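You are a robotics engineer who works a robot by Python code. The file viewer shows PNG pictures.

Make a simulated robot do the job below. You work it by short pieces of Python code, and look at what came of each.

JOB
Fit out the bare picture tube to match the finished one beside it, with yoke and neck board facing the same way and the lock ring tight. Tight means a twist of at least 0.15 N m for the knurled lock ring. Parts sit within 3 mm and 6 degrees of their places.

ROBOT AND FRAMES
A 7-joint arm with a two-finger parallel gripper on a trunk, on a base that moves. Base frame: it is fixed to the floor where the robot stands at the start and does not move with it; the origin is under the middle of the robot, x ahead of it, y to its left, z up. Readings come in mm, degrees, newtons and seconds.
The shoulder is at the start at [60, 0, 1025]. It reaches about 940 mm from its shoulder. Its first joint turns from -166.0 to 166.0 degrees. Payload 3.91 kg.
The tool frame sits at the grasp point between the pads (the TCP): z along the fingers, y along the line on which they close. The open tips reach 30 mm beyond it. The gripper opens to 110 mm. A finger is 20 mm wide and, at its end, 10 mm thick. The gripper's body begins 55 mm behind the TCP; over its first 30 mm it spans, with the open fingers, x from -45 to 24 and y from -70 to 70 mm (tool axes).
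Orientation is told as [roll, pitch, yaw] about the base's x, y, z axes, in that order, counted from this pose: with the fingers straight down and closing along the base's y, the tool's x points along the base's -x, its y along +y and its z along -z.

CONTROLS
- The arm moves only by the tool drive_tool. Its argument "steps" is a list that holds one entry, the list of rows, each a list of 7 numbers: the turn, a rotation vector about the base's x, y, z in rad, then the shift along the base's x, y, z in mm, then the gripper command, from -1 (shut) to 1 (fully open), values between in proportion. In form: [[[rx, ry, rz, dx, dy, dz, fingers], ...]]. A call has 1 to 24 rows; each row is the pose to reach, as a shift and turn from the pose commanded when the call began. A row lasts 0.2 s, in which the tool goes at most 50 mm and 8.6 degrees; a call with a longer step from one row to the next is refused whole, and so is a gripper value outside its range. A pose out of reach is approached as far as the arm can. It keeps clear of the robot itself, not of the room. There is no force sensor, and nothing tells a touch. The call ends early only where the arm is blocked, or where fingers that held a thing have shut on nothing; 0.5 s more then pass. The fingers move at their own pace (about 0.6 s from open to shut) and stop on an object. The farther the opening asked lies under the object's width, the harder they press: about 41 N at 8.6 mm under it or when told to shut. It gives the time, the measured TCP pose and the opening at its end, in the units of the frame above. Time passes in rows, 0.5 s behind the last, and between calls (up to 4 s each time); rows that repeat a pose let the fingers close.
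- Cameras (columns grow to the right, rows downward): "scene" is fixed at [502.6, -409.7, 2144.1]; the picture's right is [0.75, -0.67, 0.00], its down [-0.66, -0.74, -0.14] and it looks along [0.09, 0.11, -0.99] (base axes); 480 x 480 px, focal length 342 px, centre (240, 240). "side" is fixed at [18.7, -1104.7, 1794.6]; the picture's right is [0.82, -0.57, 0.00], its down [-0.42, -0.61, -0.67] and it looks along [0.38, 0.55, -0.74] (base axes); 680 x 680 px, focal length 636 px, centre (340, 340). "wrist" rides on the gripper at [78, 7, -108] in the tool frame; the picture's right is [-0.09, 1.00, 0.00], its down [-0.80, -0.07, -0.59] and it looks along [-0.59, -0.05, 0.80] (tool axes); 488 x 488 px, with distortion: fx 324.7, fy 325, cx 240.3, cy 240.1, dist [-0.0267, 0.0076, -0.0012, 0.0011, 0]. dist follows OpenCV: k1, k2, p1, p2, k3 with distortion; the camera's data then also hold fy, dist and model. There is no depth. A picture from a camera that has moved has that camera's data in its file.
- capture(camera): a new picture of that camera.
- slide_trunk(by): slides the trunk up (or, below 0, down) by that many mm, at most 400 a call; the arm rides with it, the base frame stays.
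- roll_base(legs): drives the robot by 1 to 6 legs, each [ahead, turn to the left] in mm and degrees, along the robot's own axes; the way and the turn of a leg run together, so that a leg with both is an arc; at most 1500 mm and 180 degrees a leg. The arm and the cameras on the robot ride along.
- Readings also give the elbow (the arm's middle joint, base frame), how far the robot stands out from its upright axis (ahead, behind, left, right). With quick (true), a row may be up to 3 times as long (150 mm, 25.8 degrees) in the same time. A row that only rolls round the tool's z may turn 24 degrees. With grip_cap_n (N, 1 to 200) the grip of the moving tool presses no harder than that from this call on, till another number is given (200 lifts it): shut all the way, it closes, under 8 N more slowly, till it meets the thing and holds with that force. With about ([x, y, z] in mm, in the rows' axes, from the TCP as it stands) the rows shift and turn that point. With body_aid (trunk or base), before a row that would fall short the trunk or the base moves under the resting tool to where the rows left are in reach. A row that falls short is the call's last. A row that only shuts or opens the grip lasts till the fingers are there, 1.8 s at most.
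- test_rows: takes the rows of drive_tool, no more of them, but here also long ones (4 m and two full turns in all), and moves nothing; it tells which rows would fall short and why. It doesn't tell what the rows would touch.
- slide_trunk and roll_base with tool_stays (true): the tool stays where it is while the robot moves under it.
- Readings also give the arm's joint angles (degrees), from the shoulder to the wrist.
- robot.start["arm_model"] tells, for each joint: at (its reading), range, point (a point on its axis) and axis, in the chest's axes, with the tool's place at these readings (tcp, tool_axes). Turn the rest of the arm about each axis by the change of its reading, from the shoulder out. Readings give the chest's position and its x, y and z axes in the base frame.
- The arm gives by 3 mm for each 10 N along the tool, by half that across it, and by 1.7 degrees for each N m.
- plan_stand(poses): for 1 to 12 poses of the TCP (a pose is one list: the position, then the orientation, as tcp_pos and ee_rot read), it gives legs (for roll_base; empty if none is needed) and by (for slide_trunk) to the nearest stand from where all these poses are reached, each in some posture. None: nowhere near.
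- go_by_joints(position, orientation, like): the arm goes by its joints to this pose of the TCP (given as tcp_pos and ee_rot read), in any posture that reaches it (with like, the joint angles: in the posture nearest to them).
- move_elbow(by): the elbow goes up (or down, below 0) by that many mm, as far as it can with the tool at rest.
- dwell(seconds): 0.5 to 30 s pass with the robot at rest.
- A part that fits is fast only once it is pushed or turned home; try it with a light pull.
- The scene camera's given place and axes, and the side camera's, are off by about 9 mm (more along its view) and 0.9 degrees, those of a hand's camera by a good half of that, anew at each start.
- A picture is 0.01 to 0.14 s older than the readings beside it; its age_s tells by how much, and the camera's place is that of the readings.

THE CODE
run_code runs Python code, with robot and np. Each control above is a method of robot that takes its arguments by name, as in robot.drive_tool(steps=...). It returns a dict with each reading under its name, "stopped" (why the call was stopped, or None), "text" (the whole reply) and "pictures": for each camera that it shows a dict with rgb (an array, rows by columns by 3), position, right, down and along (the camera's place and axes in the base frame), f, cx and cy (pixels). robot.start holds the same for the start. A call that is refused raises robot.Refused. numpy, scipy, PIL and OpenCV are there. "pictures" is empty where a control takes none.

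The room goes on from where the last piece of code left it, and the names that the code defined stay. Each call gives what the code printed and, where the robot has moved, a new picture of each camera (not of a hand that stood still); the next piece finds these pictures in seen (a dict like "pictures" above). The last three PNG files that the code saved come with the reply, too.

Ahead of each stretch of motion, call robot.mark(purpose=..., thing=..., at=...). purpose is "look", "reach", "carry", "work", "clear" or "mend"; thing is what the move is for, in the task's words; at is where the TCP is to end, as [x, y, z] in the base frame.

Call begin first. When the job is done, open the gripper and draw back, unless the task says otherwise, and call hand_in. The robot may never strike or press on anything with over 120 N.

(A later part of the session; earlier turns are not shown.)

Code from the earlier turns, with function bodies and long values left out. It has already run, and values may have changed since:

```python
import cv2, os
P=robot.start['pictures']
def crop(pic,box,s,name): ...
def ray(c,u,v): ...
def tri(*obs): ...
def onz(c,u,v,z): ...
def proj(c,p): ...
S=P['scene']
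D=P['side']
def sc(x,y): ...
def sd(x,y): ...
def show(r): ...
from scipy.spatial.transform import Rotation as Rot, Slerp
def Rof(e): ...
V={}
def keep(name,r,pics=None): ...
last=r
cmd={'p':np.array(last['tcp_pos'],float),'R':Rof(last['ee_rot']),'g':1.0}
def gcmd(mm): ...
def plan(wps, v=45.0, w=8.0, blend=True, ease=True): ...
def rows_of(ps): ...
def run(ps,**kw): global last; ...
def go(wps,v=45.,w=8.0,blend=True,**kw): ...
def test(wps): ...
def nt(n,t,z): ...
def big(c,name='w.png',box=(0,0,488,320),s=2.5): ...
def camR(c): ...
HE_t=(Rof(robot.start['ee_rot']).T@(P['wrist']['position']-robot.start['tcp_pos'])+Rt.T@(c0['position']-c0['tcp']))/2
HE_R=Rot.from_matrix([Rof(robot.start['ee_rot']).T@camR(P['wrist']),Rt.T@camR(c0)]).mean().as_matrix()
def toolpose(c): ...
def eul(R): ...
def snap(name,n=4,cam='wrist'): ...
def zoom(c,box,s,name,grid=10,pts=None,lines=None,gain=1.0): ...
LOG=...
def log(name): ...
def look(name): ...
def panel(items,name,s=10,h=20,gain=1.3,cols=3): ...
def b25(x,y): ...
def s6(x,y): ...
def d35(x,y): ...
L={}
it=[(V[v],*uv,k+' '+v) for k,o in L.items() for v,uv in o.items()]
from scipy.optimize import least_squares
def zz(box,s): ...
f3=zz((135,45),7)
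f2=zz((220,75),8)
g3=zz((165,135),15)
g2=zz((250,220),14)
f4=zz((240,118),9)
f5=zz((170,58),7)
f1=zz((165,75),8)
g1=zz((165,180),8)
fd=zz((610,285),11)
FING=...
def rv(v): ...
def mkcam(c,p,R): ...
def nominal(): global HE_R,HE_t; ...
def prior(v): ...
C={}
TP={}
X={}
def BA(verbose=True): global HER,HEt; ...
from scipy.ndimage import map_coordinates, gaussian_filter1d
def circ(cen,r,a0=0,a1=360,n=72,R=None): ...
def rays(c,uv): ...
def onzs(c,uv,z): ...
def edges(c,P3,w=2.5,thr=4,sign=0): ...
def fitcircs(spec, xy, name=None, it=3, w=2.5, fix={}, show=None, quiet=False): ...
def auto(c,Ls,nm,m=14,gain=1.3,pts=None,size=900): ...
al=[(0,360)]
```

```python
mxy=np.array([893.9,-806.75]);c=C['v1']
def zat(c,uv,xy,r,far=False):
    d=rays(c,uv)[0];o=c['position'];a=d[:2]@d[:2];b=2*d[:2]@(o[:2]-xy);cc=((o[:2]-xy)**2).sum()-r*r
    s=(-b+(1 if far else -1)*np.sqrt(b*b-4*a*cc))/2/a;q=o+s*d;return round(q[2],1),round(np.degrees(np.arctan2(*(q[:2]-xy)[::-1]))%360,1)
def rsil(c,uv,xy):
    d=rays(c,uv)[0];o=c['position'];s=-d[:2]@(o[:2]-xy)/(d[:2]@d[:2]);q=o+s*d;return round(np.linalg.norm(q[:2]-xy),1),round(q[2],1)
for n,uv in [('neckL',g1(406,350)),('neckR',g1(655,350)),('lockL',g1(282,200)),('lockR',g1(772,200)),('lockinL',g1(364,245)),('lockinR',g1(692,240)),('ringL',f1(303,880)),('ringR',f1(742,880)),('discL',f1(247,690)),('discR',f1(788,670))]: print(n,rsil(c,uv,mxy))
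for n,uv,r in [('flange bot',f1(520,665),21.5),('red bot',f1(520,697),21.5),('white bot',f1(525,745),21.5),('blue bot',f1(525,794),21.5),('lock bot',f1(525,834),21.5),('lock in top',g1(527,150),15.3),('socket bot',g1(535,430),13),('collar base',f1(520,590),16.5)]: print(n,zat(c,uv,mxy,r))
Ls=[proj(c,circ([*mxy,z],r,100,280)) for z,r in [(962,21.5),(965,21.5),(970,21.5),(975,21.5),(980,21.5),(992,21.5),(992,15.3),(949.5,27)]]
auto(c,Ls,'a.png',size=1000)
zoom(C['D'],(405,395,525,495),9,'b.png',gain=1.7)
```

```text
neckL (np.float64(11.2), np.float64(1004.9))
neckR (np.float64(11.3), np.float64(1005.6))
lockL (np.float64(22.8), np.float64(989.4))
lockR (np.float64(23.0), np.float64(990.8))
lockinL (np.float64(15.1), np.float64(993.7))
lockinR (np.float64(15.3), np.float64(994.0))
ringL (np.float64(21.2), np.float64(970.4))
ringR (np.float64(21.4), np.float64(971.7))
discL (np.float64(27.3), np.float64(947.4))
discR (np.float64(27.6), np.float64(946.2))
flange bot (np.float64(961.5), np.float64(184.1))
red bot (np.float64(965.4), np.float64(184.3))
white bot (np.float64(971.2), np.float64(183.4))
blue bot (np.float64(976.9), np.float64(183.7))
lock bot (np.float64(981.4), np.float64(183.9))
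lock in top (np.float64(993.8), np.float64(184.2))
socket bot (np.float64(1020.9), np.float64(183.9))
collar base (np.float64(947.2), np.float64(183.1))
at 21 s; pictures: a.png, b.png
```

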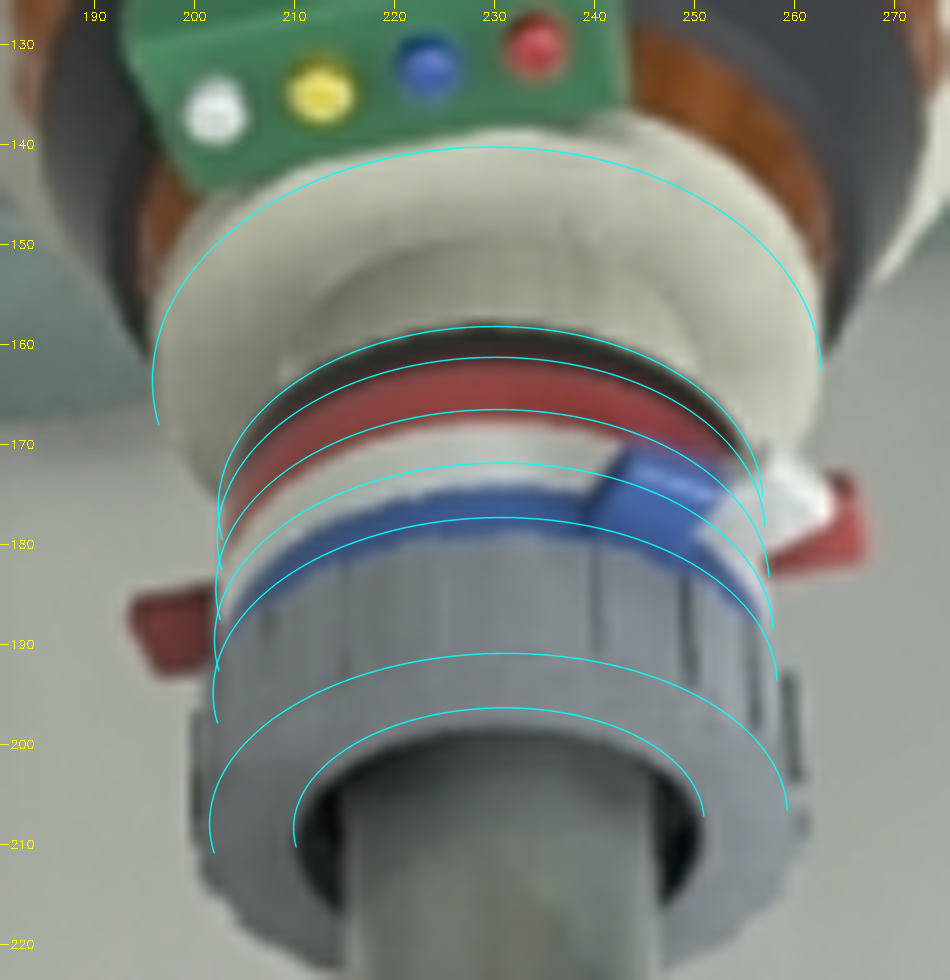

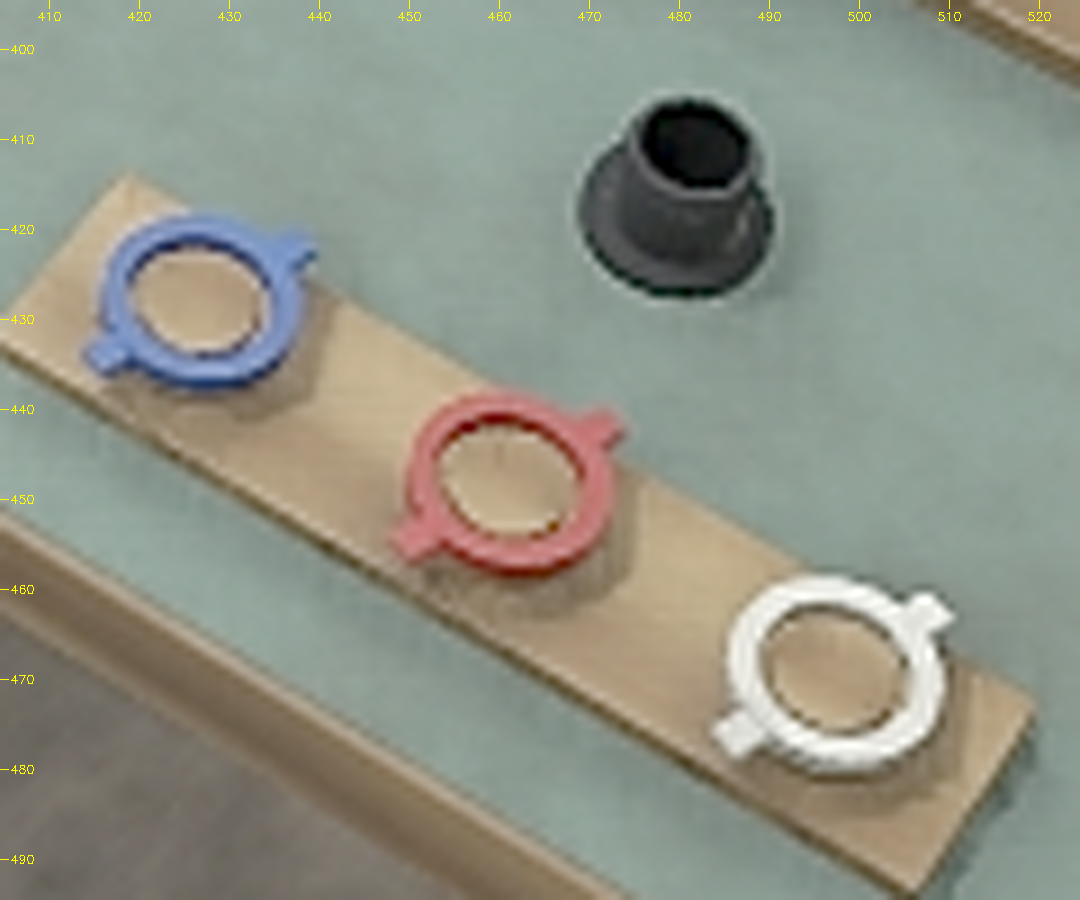

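```python
def cal(name):
    p,R=prior(name);TP[name]=(p,R);C[name]=mkcam(V[name],p+R@HEt,R@HER);print(name,'pose',p.round(2),eul(R).round(2));return C[name]
def lk(name,contact=False):
    log(name);LOG[name]['contact']=contact;snap(name);return cal(name)
robot.mark(purpose='reach',thing='yoke',at=[502.5,1,833])
r=go([([502.5,1,850],[0,0,66],gcmd(52),25),([502.4,0.8,833.5],None,gcmd(46),12)])
c=lk('v6')
xy,o=fitcircs({'hole':(812,11.8,{'v6':al}),'collar':(812,16.5,{'v6':[(10,120),(190,300)]}),'cbase':(799.6,16.6,{'v6':[(200,290)]})},[502.5,.9],w=4,fix={'hole':'r','collar':'r','cbase':'r'},show={'v6':'a.png'})
def intool(v,p): return TP[v][1].T@(np.array(p)-TP[v][0])
print(intool('v6',[*xy,o['hole'][0]]))
```

```text
t 22.3 tcp [501.2, 1.7, 841.6] [1.1, -0.8, 66.2] gap 45.2 err [-1.2  0.9  8.1] [1.18 0.68 0.21] q [-27.0, 44.3, 35.2, 103.2, -34.5, 43.0, 22.6] chest [198.9, -461.6, 1025.4]
v6 tool [503.9   1.  841.6] [ 0.95 -0.76 66.26] spread [0. 0. 0.]
v6 pose [502.5    1.23 839.98] [ 0.82 -0.62 66.19]
axis [503.77   5.92] {'hole': (803.65, 11.8), 'collar': (804.22, 16.5), 'cbase': (788.76, 16.6)} med res 0.58 n 76
[-4.41137798  0.21836736 36.38688142]
at 22 s; pictures: scene, wrist, side, a.png
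```

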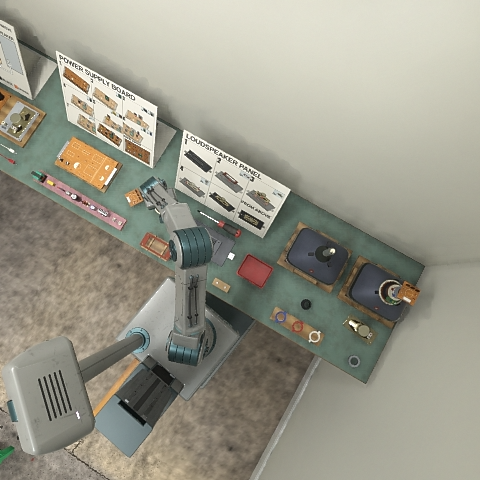

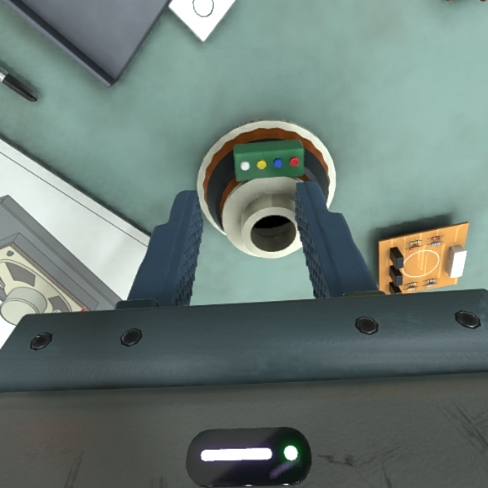

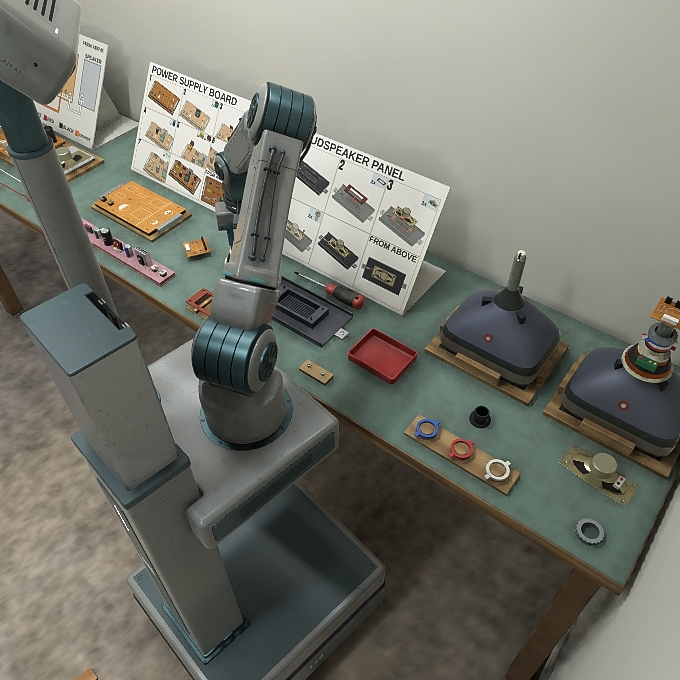

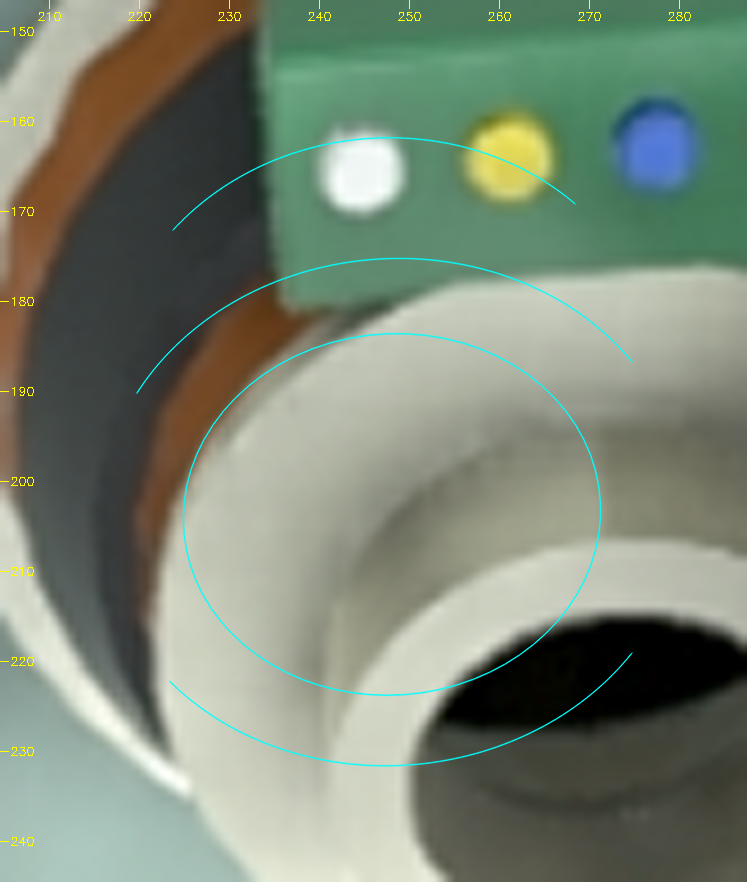

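```python
print(last['text'])
LOG['v6']['contact']=True;c=cal('v6')
pts=[proj(c,X[k])[0] for k in ('tab','pan','b_c1','y_w','y_r','sign_bl')];print(np.round(pts,1))
zoom(c,(0,0,488,320),2.5,'a.png',grid=50,pts=pts)
zoom(c,(185,110,355,280),6,'b.png')
print(V['v5']['age_s'],V['v6']['age_s'],seen['wrist']['position'],V['v6']['position'])
zoom(seen['scene'],(120,160,220,260),9,'c.png')
```

```text
time: 22.3
tcp_pos: [501.2, 1.7, 841.6]
ee_rot: [1.1, -0.8, 66.2]
finger_gap: 45.2
joint angles: [-27.0, 44.3, 35.2, 103.2, -34.5, 43.0, 22.6]
elbow: [477.5, -266.3, 1274.2]
joints allow a turn about the tool's z of: [220.0, -220.0]
trunk travel left (down, up): [-470.0, 140.0]
robot x, y, heading: [197.5, -460.2, 8.8]
stands out: [429.0, 251.0, 461.0, 258.0]
chest position: [198.9, -461.6, 1025.4]
chest axes: [[0.9887, 0.15, 0.0009], [-0.15, 0.9887, 0.001], [-0.0007, -0.0011, 1.0]]
v6 pose [502.53   1.33 841.6 ] [ 1.02 -0.78 66.23]
[[205.3  41.2]
 [110.9  86.1]
 [470.2 222.7]
 [212.8 126.9]
 [266.1 122.1]
 [189.2 262.5]]
0.047 0.023 [468.1 -68.4 948.3] [468.1 -68.4 948.3]
at 22 s; pictures: a.png, b.png, c.png
```

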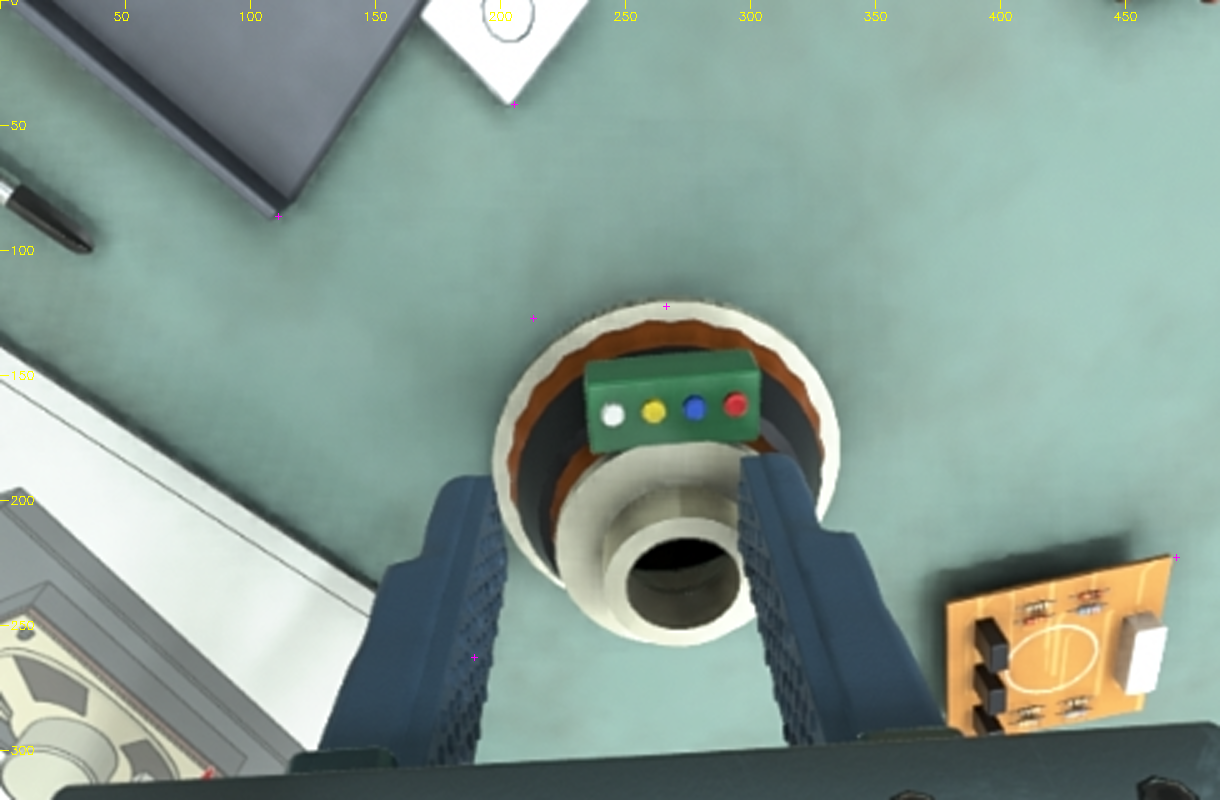

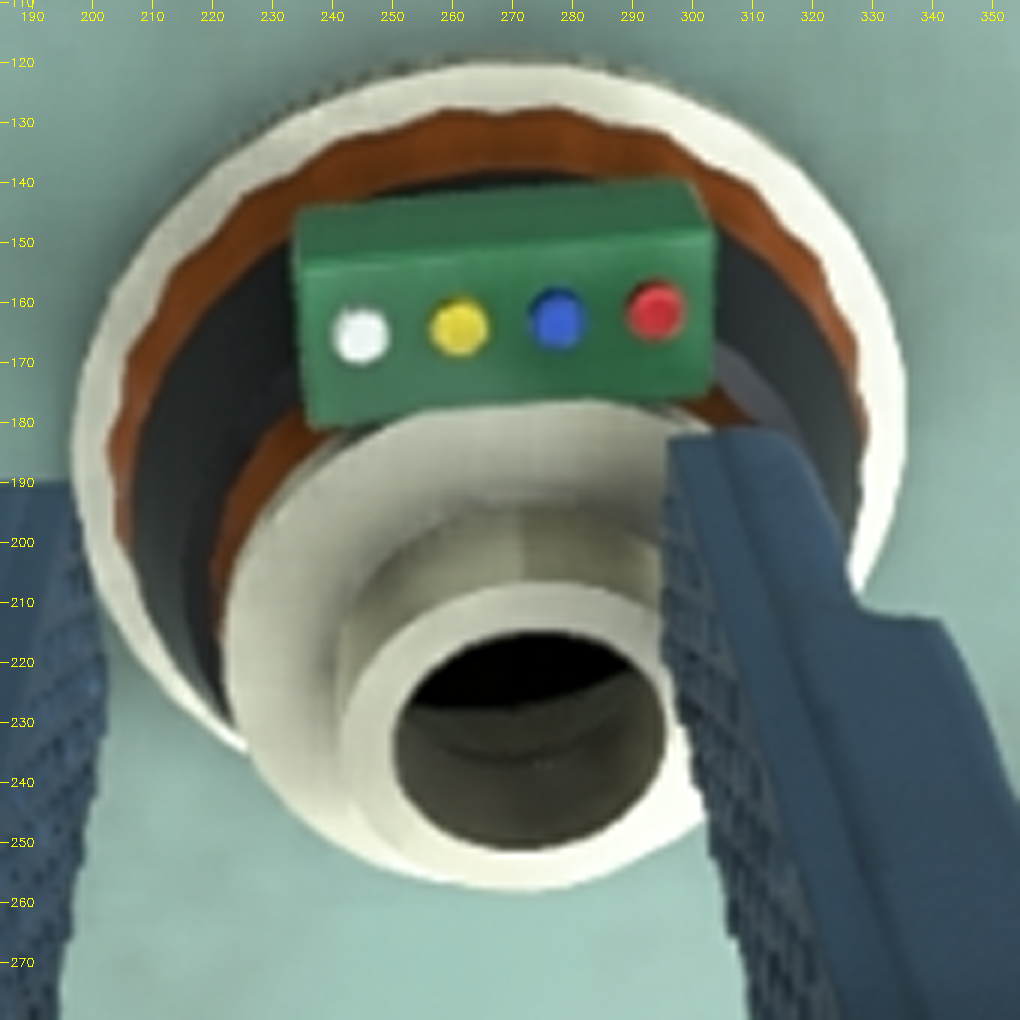

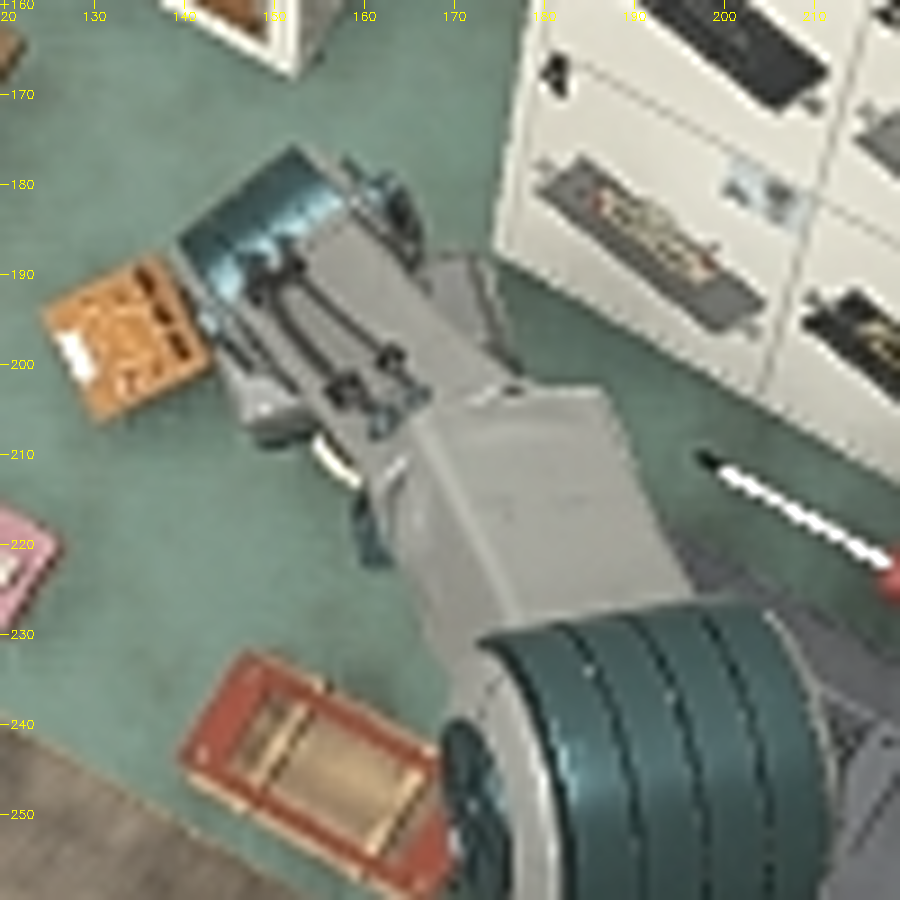

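```python
def refine(name,obs,sp=.7,sr=.1):
    p0,R0_=prior(name);ks=list(obs)
    def cam(x):
        p=p0+x[:3];R=rv(x[3:])@R0_;return p,R,mkcam(V[name],p+R@HEt,R@HER)
    def res(x): return np.r_[x[:3]/sp,x[3:]/sr,((proj(cam(x)[2],[X[k] for k in ks])-[obs[k] for k in ks])/.4).ravel()]
    s=least_squares(res,np.zeros(6));p,R,c=cam(s.x);TP[name]=(p,R);C[name]=c;print('refine',s.x.round(2),p.round(2),'res',np.abs(s.fun[6:]*.4).max().round(2));return c
c=refine('v6',{'tab':b25(510,105),'pan':b25(274,217),'b_c1':b25(1172,557)})
g=onz(c,273,233.5,812);print(g)
xy,o=fitcircs({'hole':(812,11.8,{'v6':al}),'collar':(812,16.5,{'v6':[(-150,90)]})},g[:2],w=3,fix={'hole':'z','collar':'z'})
f6=zz((185,110),6);a=onz(c,*f6(360,337),801);b=onz(c,*f6(657,312),801);print(a,b,np.degrees(np.arctan2(*(b-a)[1::-1]))-90,np.degrees(np.arctan2(*(xy-(a+b)[:2]/2)[::-1])))
robot.mark(purpose='mend',thing='yoke',at=[*xy.round(1),850])
r=go([([502.4,0.8,851],None,gcmd(48),15),([*xy,851],None,gcmd(54),15)])
c=lk('v7')
xy,o=fitcircs({'hole':(812,11.8,{'v7':al}),'collar':(812,16.5,{'v7':al})},xy,w=3,fix={'hole':'z','collar':'z'},show={'v7':'a.png'})
```

```text
refine [-0.77  0.21  0.22  0.03  0.04 -0.01] [501.76   1.54 841.82] res 0.12
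[498.1273734   24.59448425 812.        ]
axis [498.28  24.71] {'hole': (812.0, 11.82), 'collar': (812.0, 16.46)} med res 0.1 n 121
[495.35996735 -11.21882602 801.        ] [473.4439345   -1.50700975 801.        ] 66.10007142460779 65.92696487659998
t 23.5 tcp [497.9, 25.8, 850.6] [-0.1, -0.1, 66.2] gap 52.4 err [-0.4  1.1 -0.4] [ 0.05 -0.13  0.2 ] q [-30.1, 45.2, 34.9, 98.7, -33.9, 47.0, 23.3] chest [199.2, -459.7, 1024.9]
v7 tool [499.4  22.9 850.6] [-0.17  0.07 66.15] spread [0. 0. 0.]
v7 pose [498.57  24.43 850.68] [-0.11 -0.01 66.14]
axis [498.63  24.81] {'hole': (812.0, 11.87), 'collar': (812.0, 16.4)} med res 0.11 n 142
at 24 s; pictures: scene, wrist, side, a.png
```

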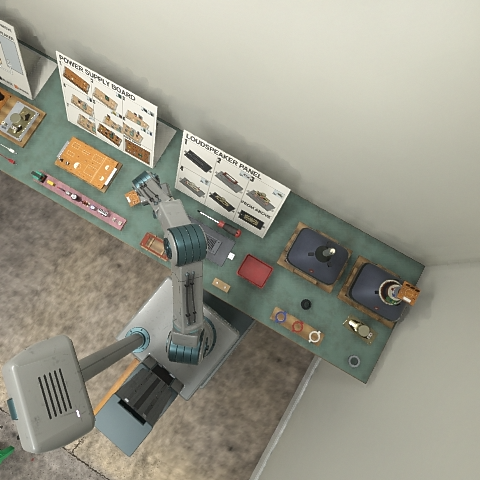

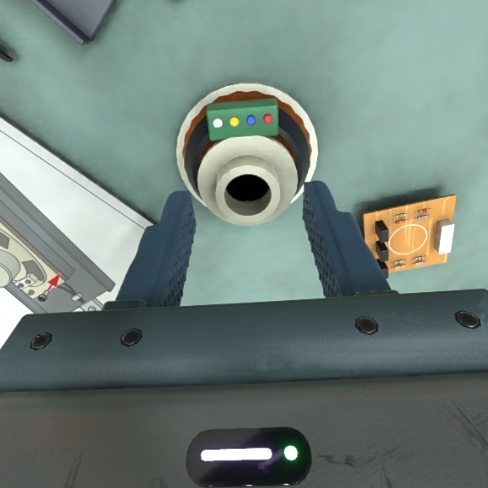

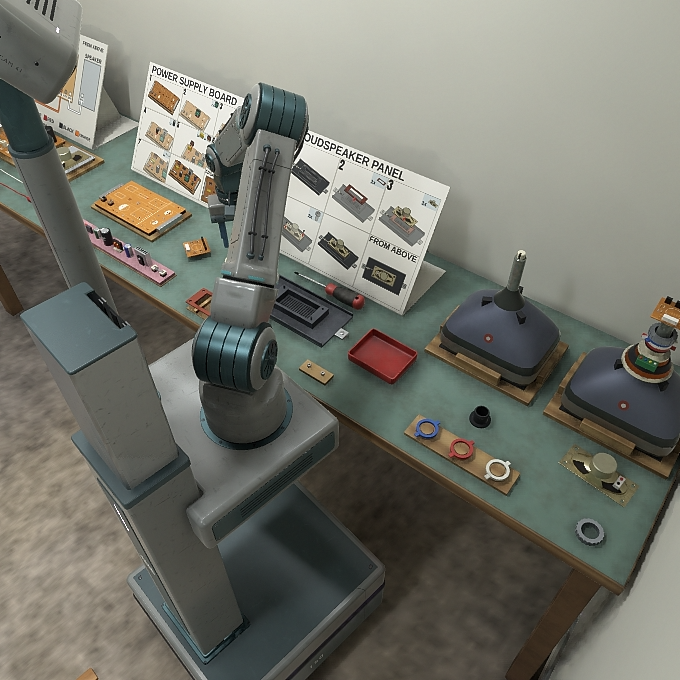

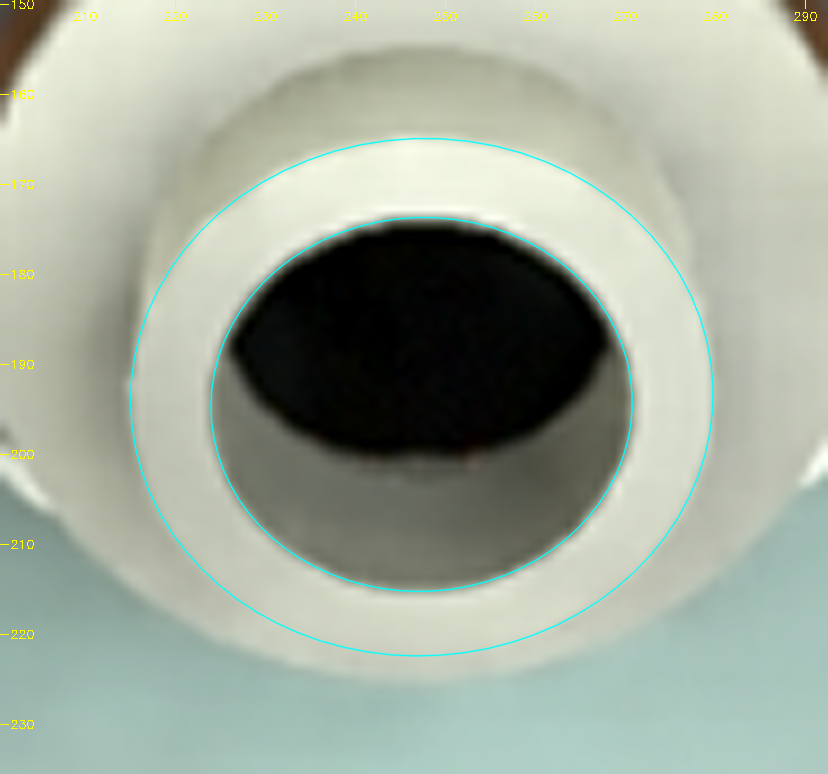

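```python
def grip(g,n=1,**kw): return run([(cmd['p'].copy(),cmd['R'].copy(),g)]*n,**kw)
robot.mark(purpose='reach',thing='yoke',at=[498.4,24.8,833])
r=go([([498.4,24.8,833.3],None,gcmd(48),10)])
c=lk('v8')
xy,o=fitcircs({'hole':(812,11.8,{'v8':al}),'collar':(812,16.5,{'v8':al})},xy,w=3,fix={'hole':'z','collar':'z'})
print(intool('v8',[*xy,812]))
if abs(r['tcp_pos'][2]-833.3)<3 and np.linalg.norm(xy-[498.4,24.8])<2 and abs(o['hole'][1]-11.8)<.3:
    r=grip(-1);c=lk('v9')
    xy,o=fitcircs({'hole':(812,11.8,{'v9':al}),'collar':(812,16.5,{'v9':[(20,110),(200,290)]})},xy,w=3,fix={'hole':'z','collar':'z'},show={'v9':'a.png'})
    print(intool('v9',[*xy,812]))
```

```text
t 24.4 tcp [498.0, 25.0, 833.9] [-0.1, -0.1, 66.2] gap 48.4 err [-0.4  0.2  0.6] [ 0.05 -0.13  0.2 ] q [-30.9, 46.8, 33.6, 98.8, -34.9, 45.2, 24.0] chest [199.1, -459.8, 1024.9]
v8 tool [499.5  24.  833.5] [-0.2  -0.04 66.24] spread [0. 0. 0.]
v8 pose [498.69  24.58 833.64] [-0.12 -0.06 66.18]
axis [498.84  24.79] {'hole': (812.0, 11.86), 'collar': (812.0, 16.48)} med res 0.12 n 143
[-0.23861396 -0.0045994  21.63773024]
t 25.5 tcp [498.2, 25.1, 833.9] [0.0, -0.1, 66.2] gap 32.2 err [-0.2  0.3  0.6] [ 0.09 -0.04  0.2 ] q [-30.8, 46.8, 33.7, 98.8, -34.9, 45.2, 23.8] chest [199.1, -459.7, 1024.9]
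v9 tool [499.7  24.1 833.4] [-0.15 -0.05 66.28] spread [0. 0. 0.]
v9 pose [498.83  24.65 833.6 ] [-0.06 -0.06 66.19]
axis [498.92  24.69] {'hole': (812.0, 11.88), 'collar': (812.0, 16.47)} med res 0.1 n 108
[-0.05003077 -0.03840098 21.59924841]
at 26 s; pictures: scene, wrist, side, a.png
```

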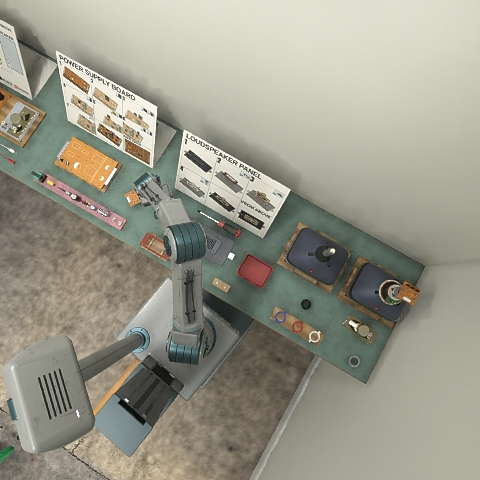

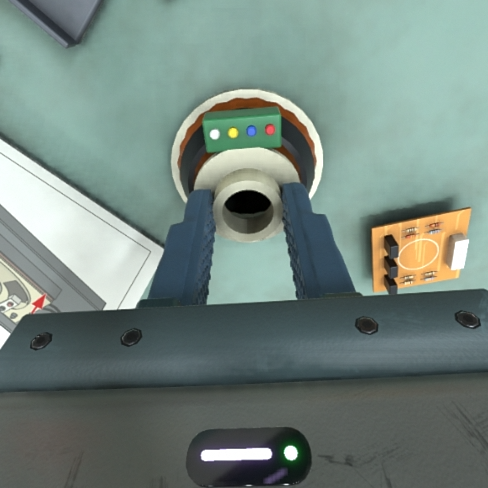

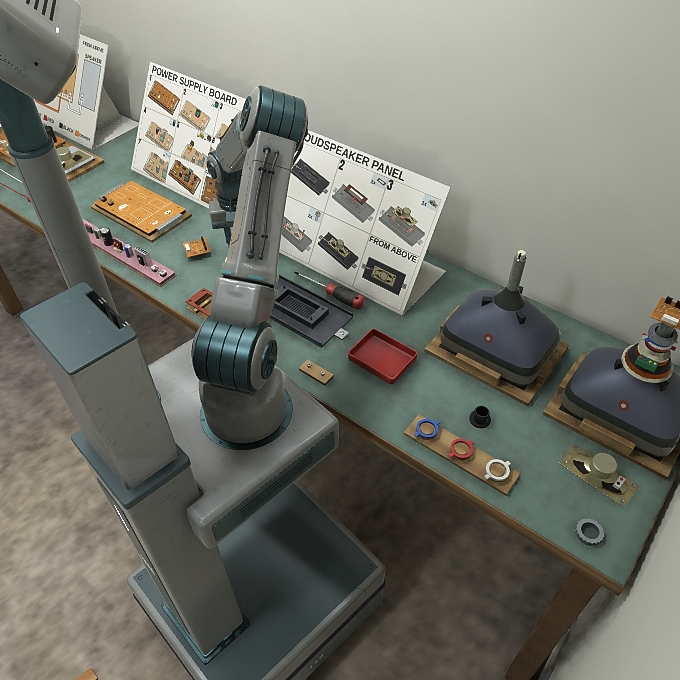

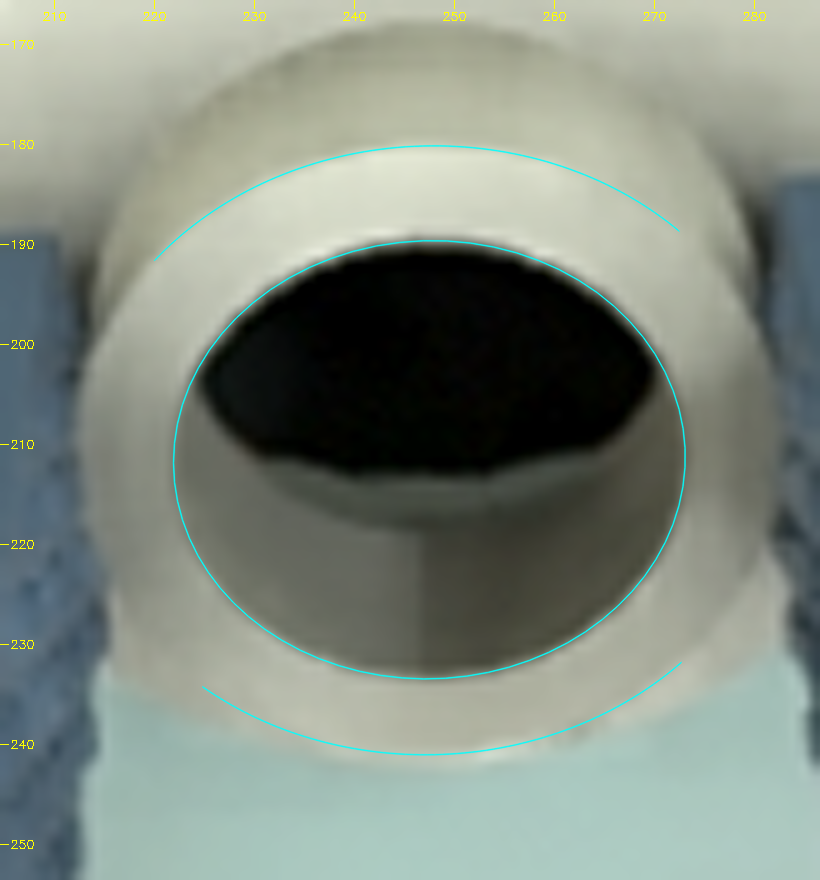

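```python
AX=np.array([807.95,-544.95]);HD=18.2
robot.mark(purpose='carry',thing='yoke',at=[808,-545,983])
r=go([([498.4,24.8,870],None,-1,20),(nt(480,-230,980),[0,0,57],-1,40),(nt(510,-560,1125),[0,0,30],-1,42),(nt(585,-725,1130),[0,0,HD+1],-1,38),([*AX,1122],[0,0,HD+.1],-1,20)])
c=lk('v10')
ks=[k for k in X if k[:2] in('cr','si','an','wR','wL','wB')]
def showlm(v,name='a.png',ks=ks):
    c=C[v];it=[]
    for k in ks:
        if (X[k]-c['position'])@c['along']<30: continue
        u,w=proj(c,X[k])[0]
        if 0<u<488 and 0<w<300: it.append((c,u,w,k))
    print([(i[3],round(i[1],1),round(i[2],1)) for i in it])
    if it: panel(it,name,s=10,h=14,cols=4)
showlm('v10')
xy,o=fitcircs({'hole':(TP['v10'][0][2]-21.6,11.8,{'v10':al}),'collar':(TP['v10'][0][2]-21.6,16.5,{'v10':[(-30,60),(150,240)]})},TP['v10'][0][:2],w=3,fix={'hole':'z','collar':'z'})
print(intool('v10',[*xy,o['hole'][0]]))
```

```text
t 30.7 tcp [807.7, -546.0, 1121.2] [0.2, 0.2, 18.5] gap 32.2 err [-0.2 -1.  -0.8] [0.13 0.25 0.2 ] q [31.6, 28.2, 21.0, 72.4, -9.8, 81.3, -21.3] chest [199.3, -459.9, 1024.9]
v10 tool [ 808.  -544.7 1120.8] [-0.01  0.14 18.4 ] spread [0. 0. 0.]
v10 pose [ 807.87 -545.28 1121.19] [ 0.07  0.14 18.42]
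[('cr1_br', np.float64(166.4), np.float64(157.7)), ('cr2_bl', np.float64(145.1), np.float64(159.6)), ('sign_br', np.float64(420.9), np.float64(28.7)), ('an1', np.float64(238.4), np.float64(16.2)), ('wR1', np.float64(195.4), np.float64(74.9)), ('wR2', np.float64(191.1), np.float64(86.8)), ('wR3', np.float64(209.3), np.float64(96.1)), ('wR4', np.float64(213.6), np.float64(84.3)), ('wL1', np.float64(288.9), np.float64(66.7)), ('wL2', np.float64(295.3), np.float64(77.9)), ('wL3', np.float64(278.2), np.float64(89.9)), ('wL4', np.float64(271.7), np.float64(79.1)), ('wB1', np.float64(253.4), np.float64(158.2))]
axis [ 807.78 -545.25] {'hole': (1099.59, 11.92), 'collar': (1099.59, 16.42)} med res 0.11 n 107
[ 0.0155216   0.0279483  21.60264012]
at 31 s; pictures: scene, wrist, side, a.png
```

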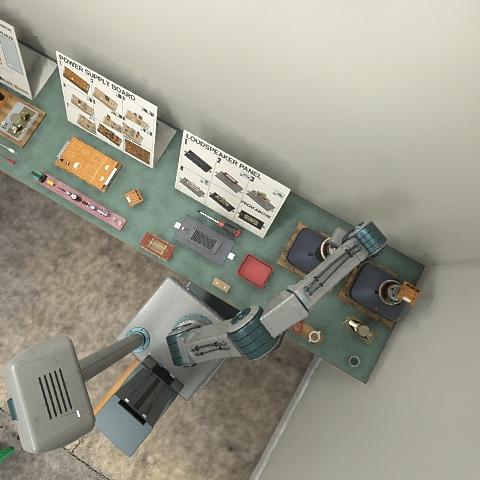

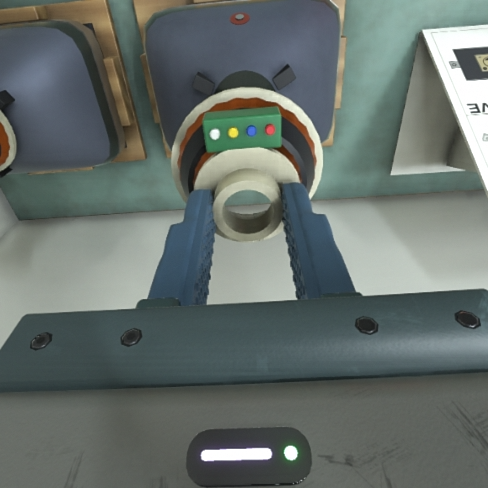

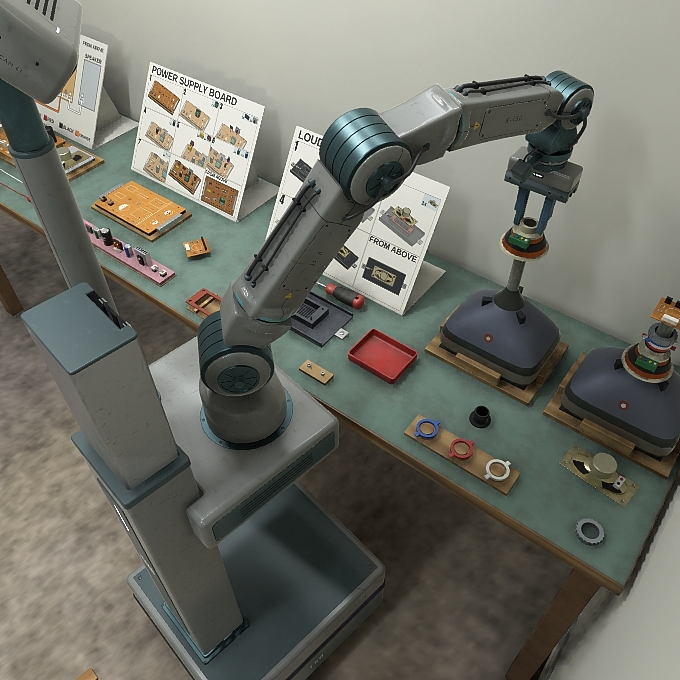

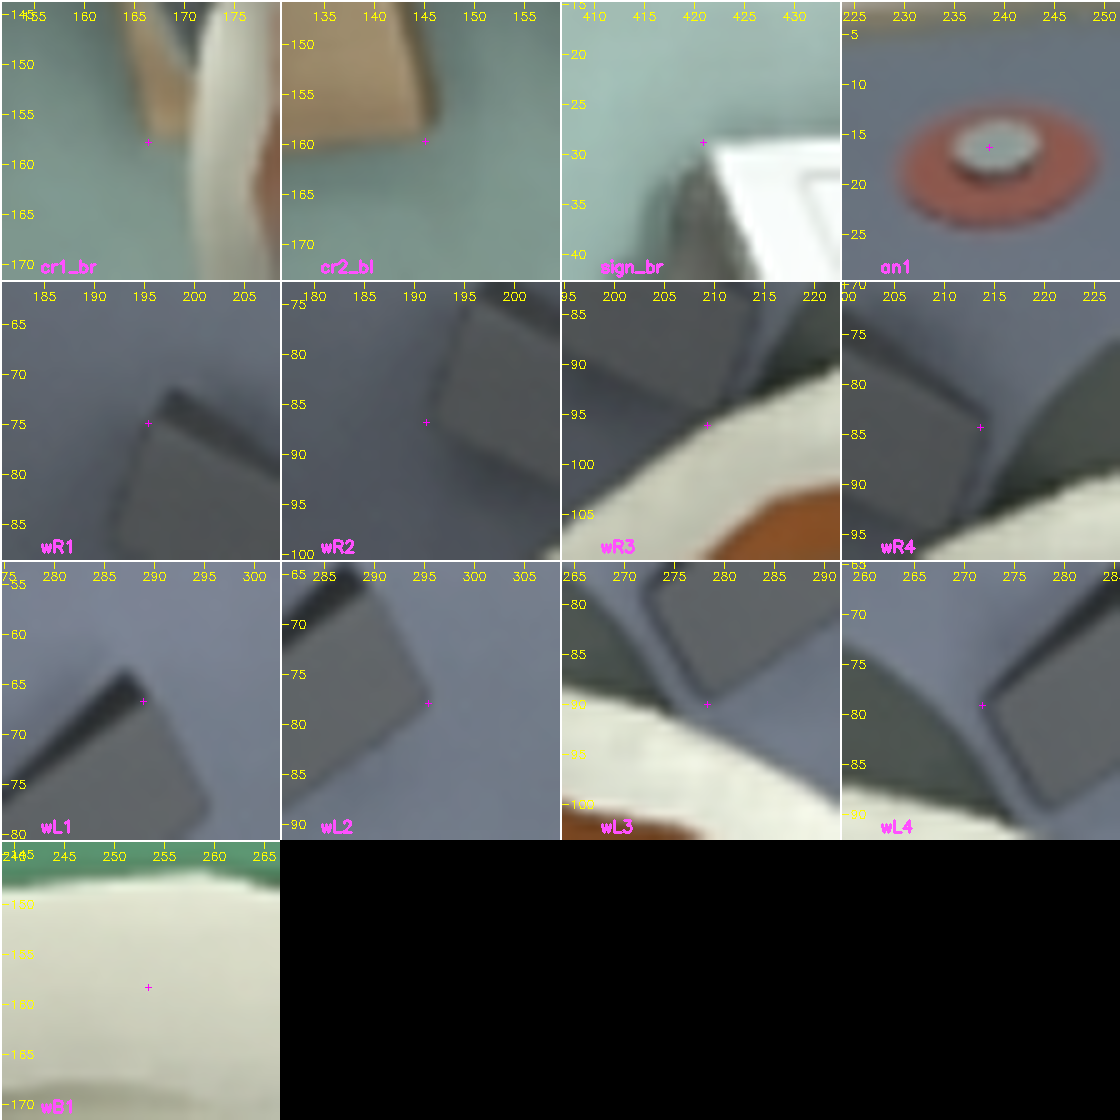

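```python
for k,uv in {'cr1_br':(166.8,157.4),'cr2_bl':(145.3,159.4),'sign_br':(421.4,28.6),'an1':(239.1,16.1),'wR1':(195.8,74.5),'wR4':(214.1,83.9),'wL1':(289.3,66.4),'wL2':(295.8,77.7),'wL3':(278.6,89.4),'wL4':(272.3,78.8)}.items(): L[k]['v10']=uv
a=AX+[0.1,0.4]
r=go([([*a,1070],[0,0,HD],None,20),([*a,1036],None,None,8)])
c=lk('v11');big(c,box=(140,60,360,300),s=4)
```

```text
t 32.5 tcp [807.5, -545.0, 1035.2] [0.1, 0.3, 18.5] gap 32.2 err [-0.6 -0.4 -0.8] [0.   0.32 0.3 ] q [31.6, 30.5, 19.7, 82.8, -10.6, 68.7, -20.4] chest [199.4, -459.9, 1024.9]
v11 tool [ 808.3 -545.2 1035.2] [-0.04  0.26 18.48] spread [0. 0. 0.]
v11 pose [ 807.92 -545.   1035.37] [ 0.03  0.22 18.43]
at 33 s; pictures: scene, wrist, side, w.png
```

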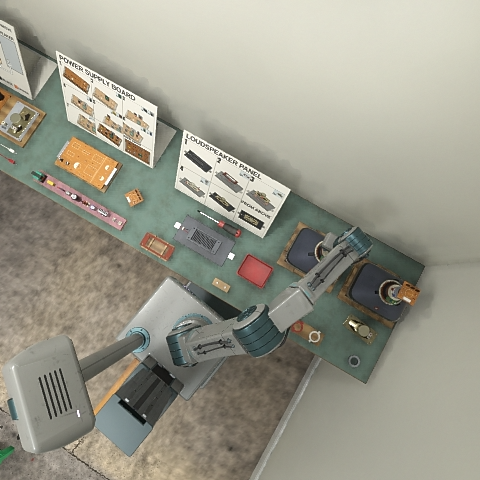

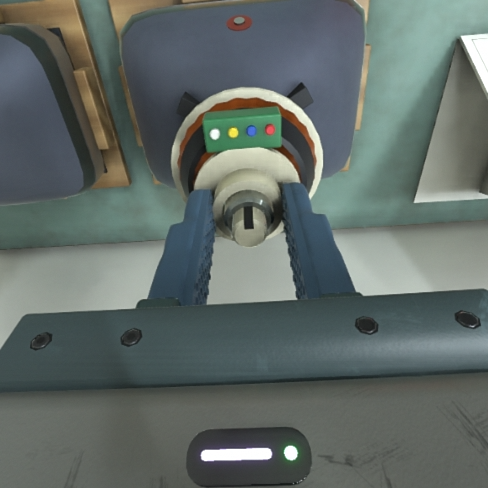

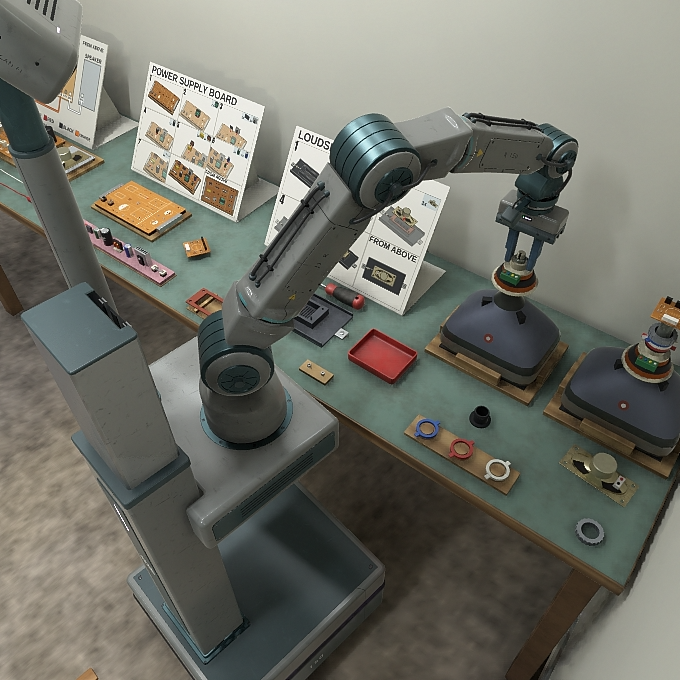

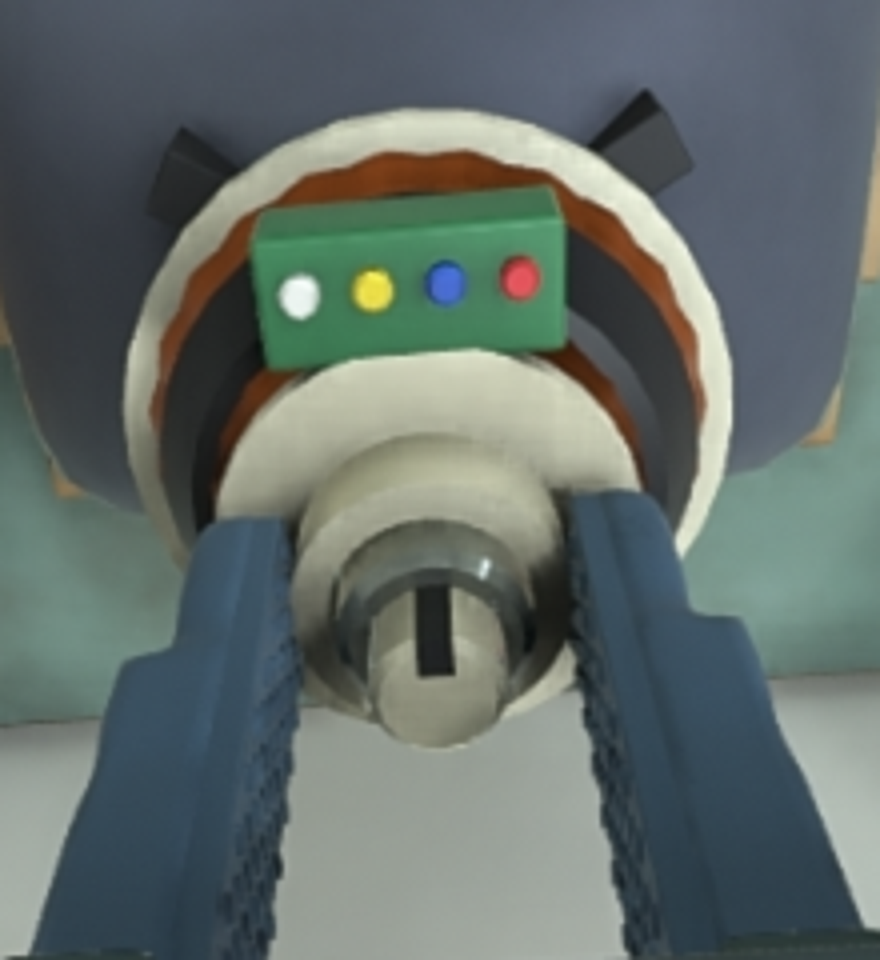

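```python
r=go([([*a,992],None,None,15),([*a,980],None,None,5)])
c=lk('v12',True);big(c,box=(140,60,360,300),s=4);showlm('v12')
```

```text
t 34.1 tcp [808.2, -545.6, 983.0] [-0.1, 0.1, 18.4] gap 32.4 err [ 0.1 -1.   3. ] [-0.13  0.06  0.2 ] q [31.0, 33.3, 18.6, 87.3, -11.6, 61.4, -19.4] chest [198.9, -459.9, 1025.1]
v12 tool [ 808.6 -545.7  982.7] [-0.15  0.15 18.48] spread [0. 0. 0.]
v12 pose [ 808.42 -545.64  982.84] [-0.12  0.13 18.44]
[('cr1_br', np.float64(144.8), np.float64(204.4)), ('cr2_bl', np.float64(117.4), np.float64(206.5)), ('an1', np.float64(238.7), np.float64(22.3)), ('wR1', np.float64(168.1), np.float64(118.8)), ('wR2', np.float64(162.2), np.float64(136.6)), ('wR3', np.float64(191.9), np.float64(150.3)), ('wR4', np.float64(198.2), np.float64(133.0)), ('wL1', np.float64(321.6), np.float64(106.4)), ('wL2', np.float64(331.3), np.float64(123.8)), ('wL3', np.float64(302.7), np.float64(141.8)), ('wL4', np.float64(292.7), np.float64(125.4)), ('wB1', np.float64(261.0), np.float64(235.4))]
at 34 s; pictures: scene, wrist, side, w.png, a.png
```

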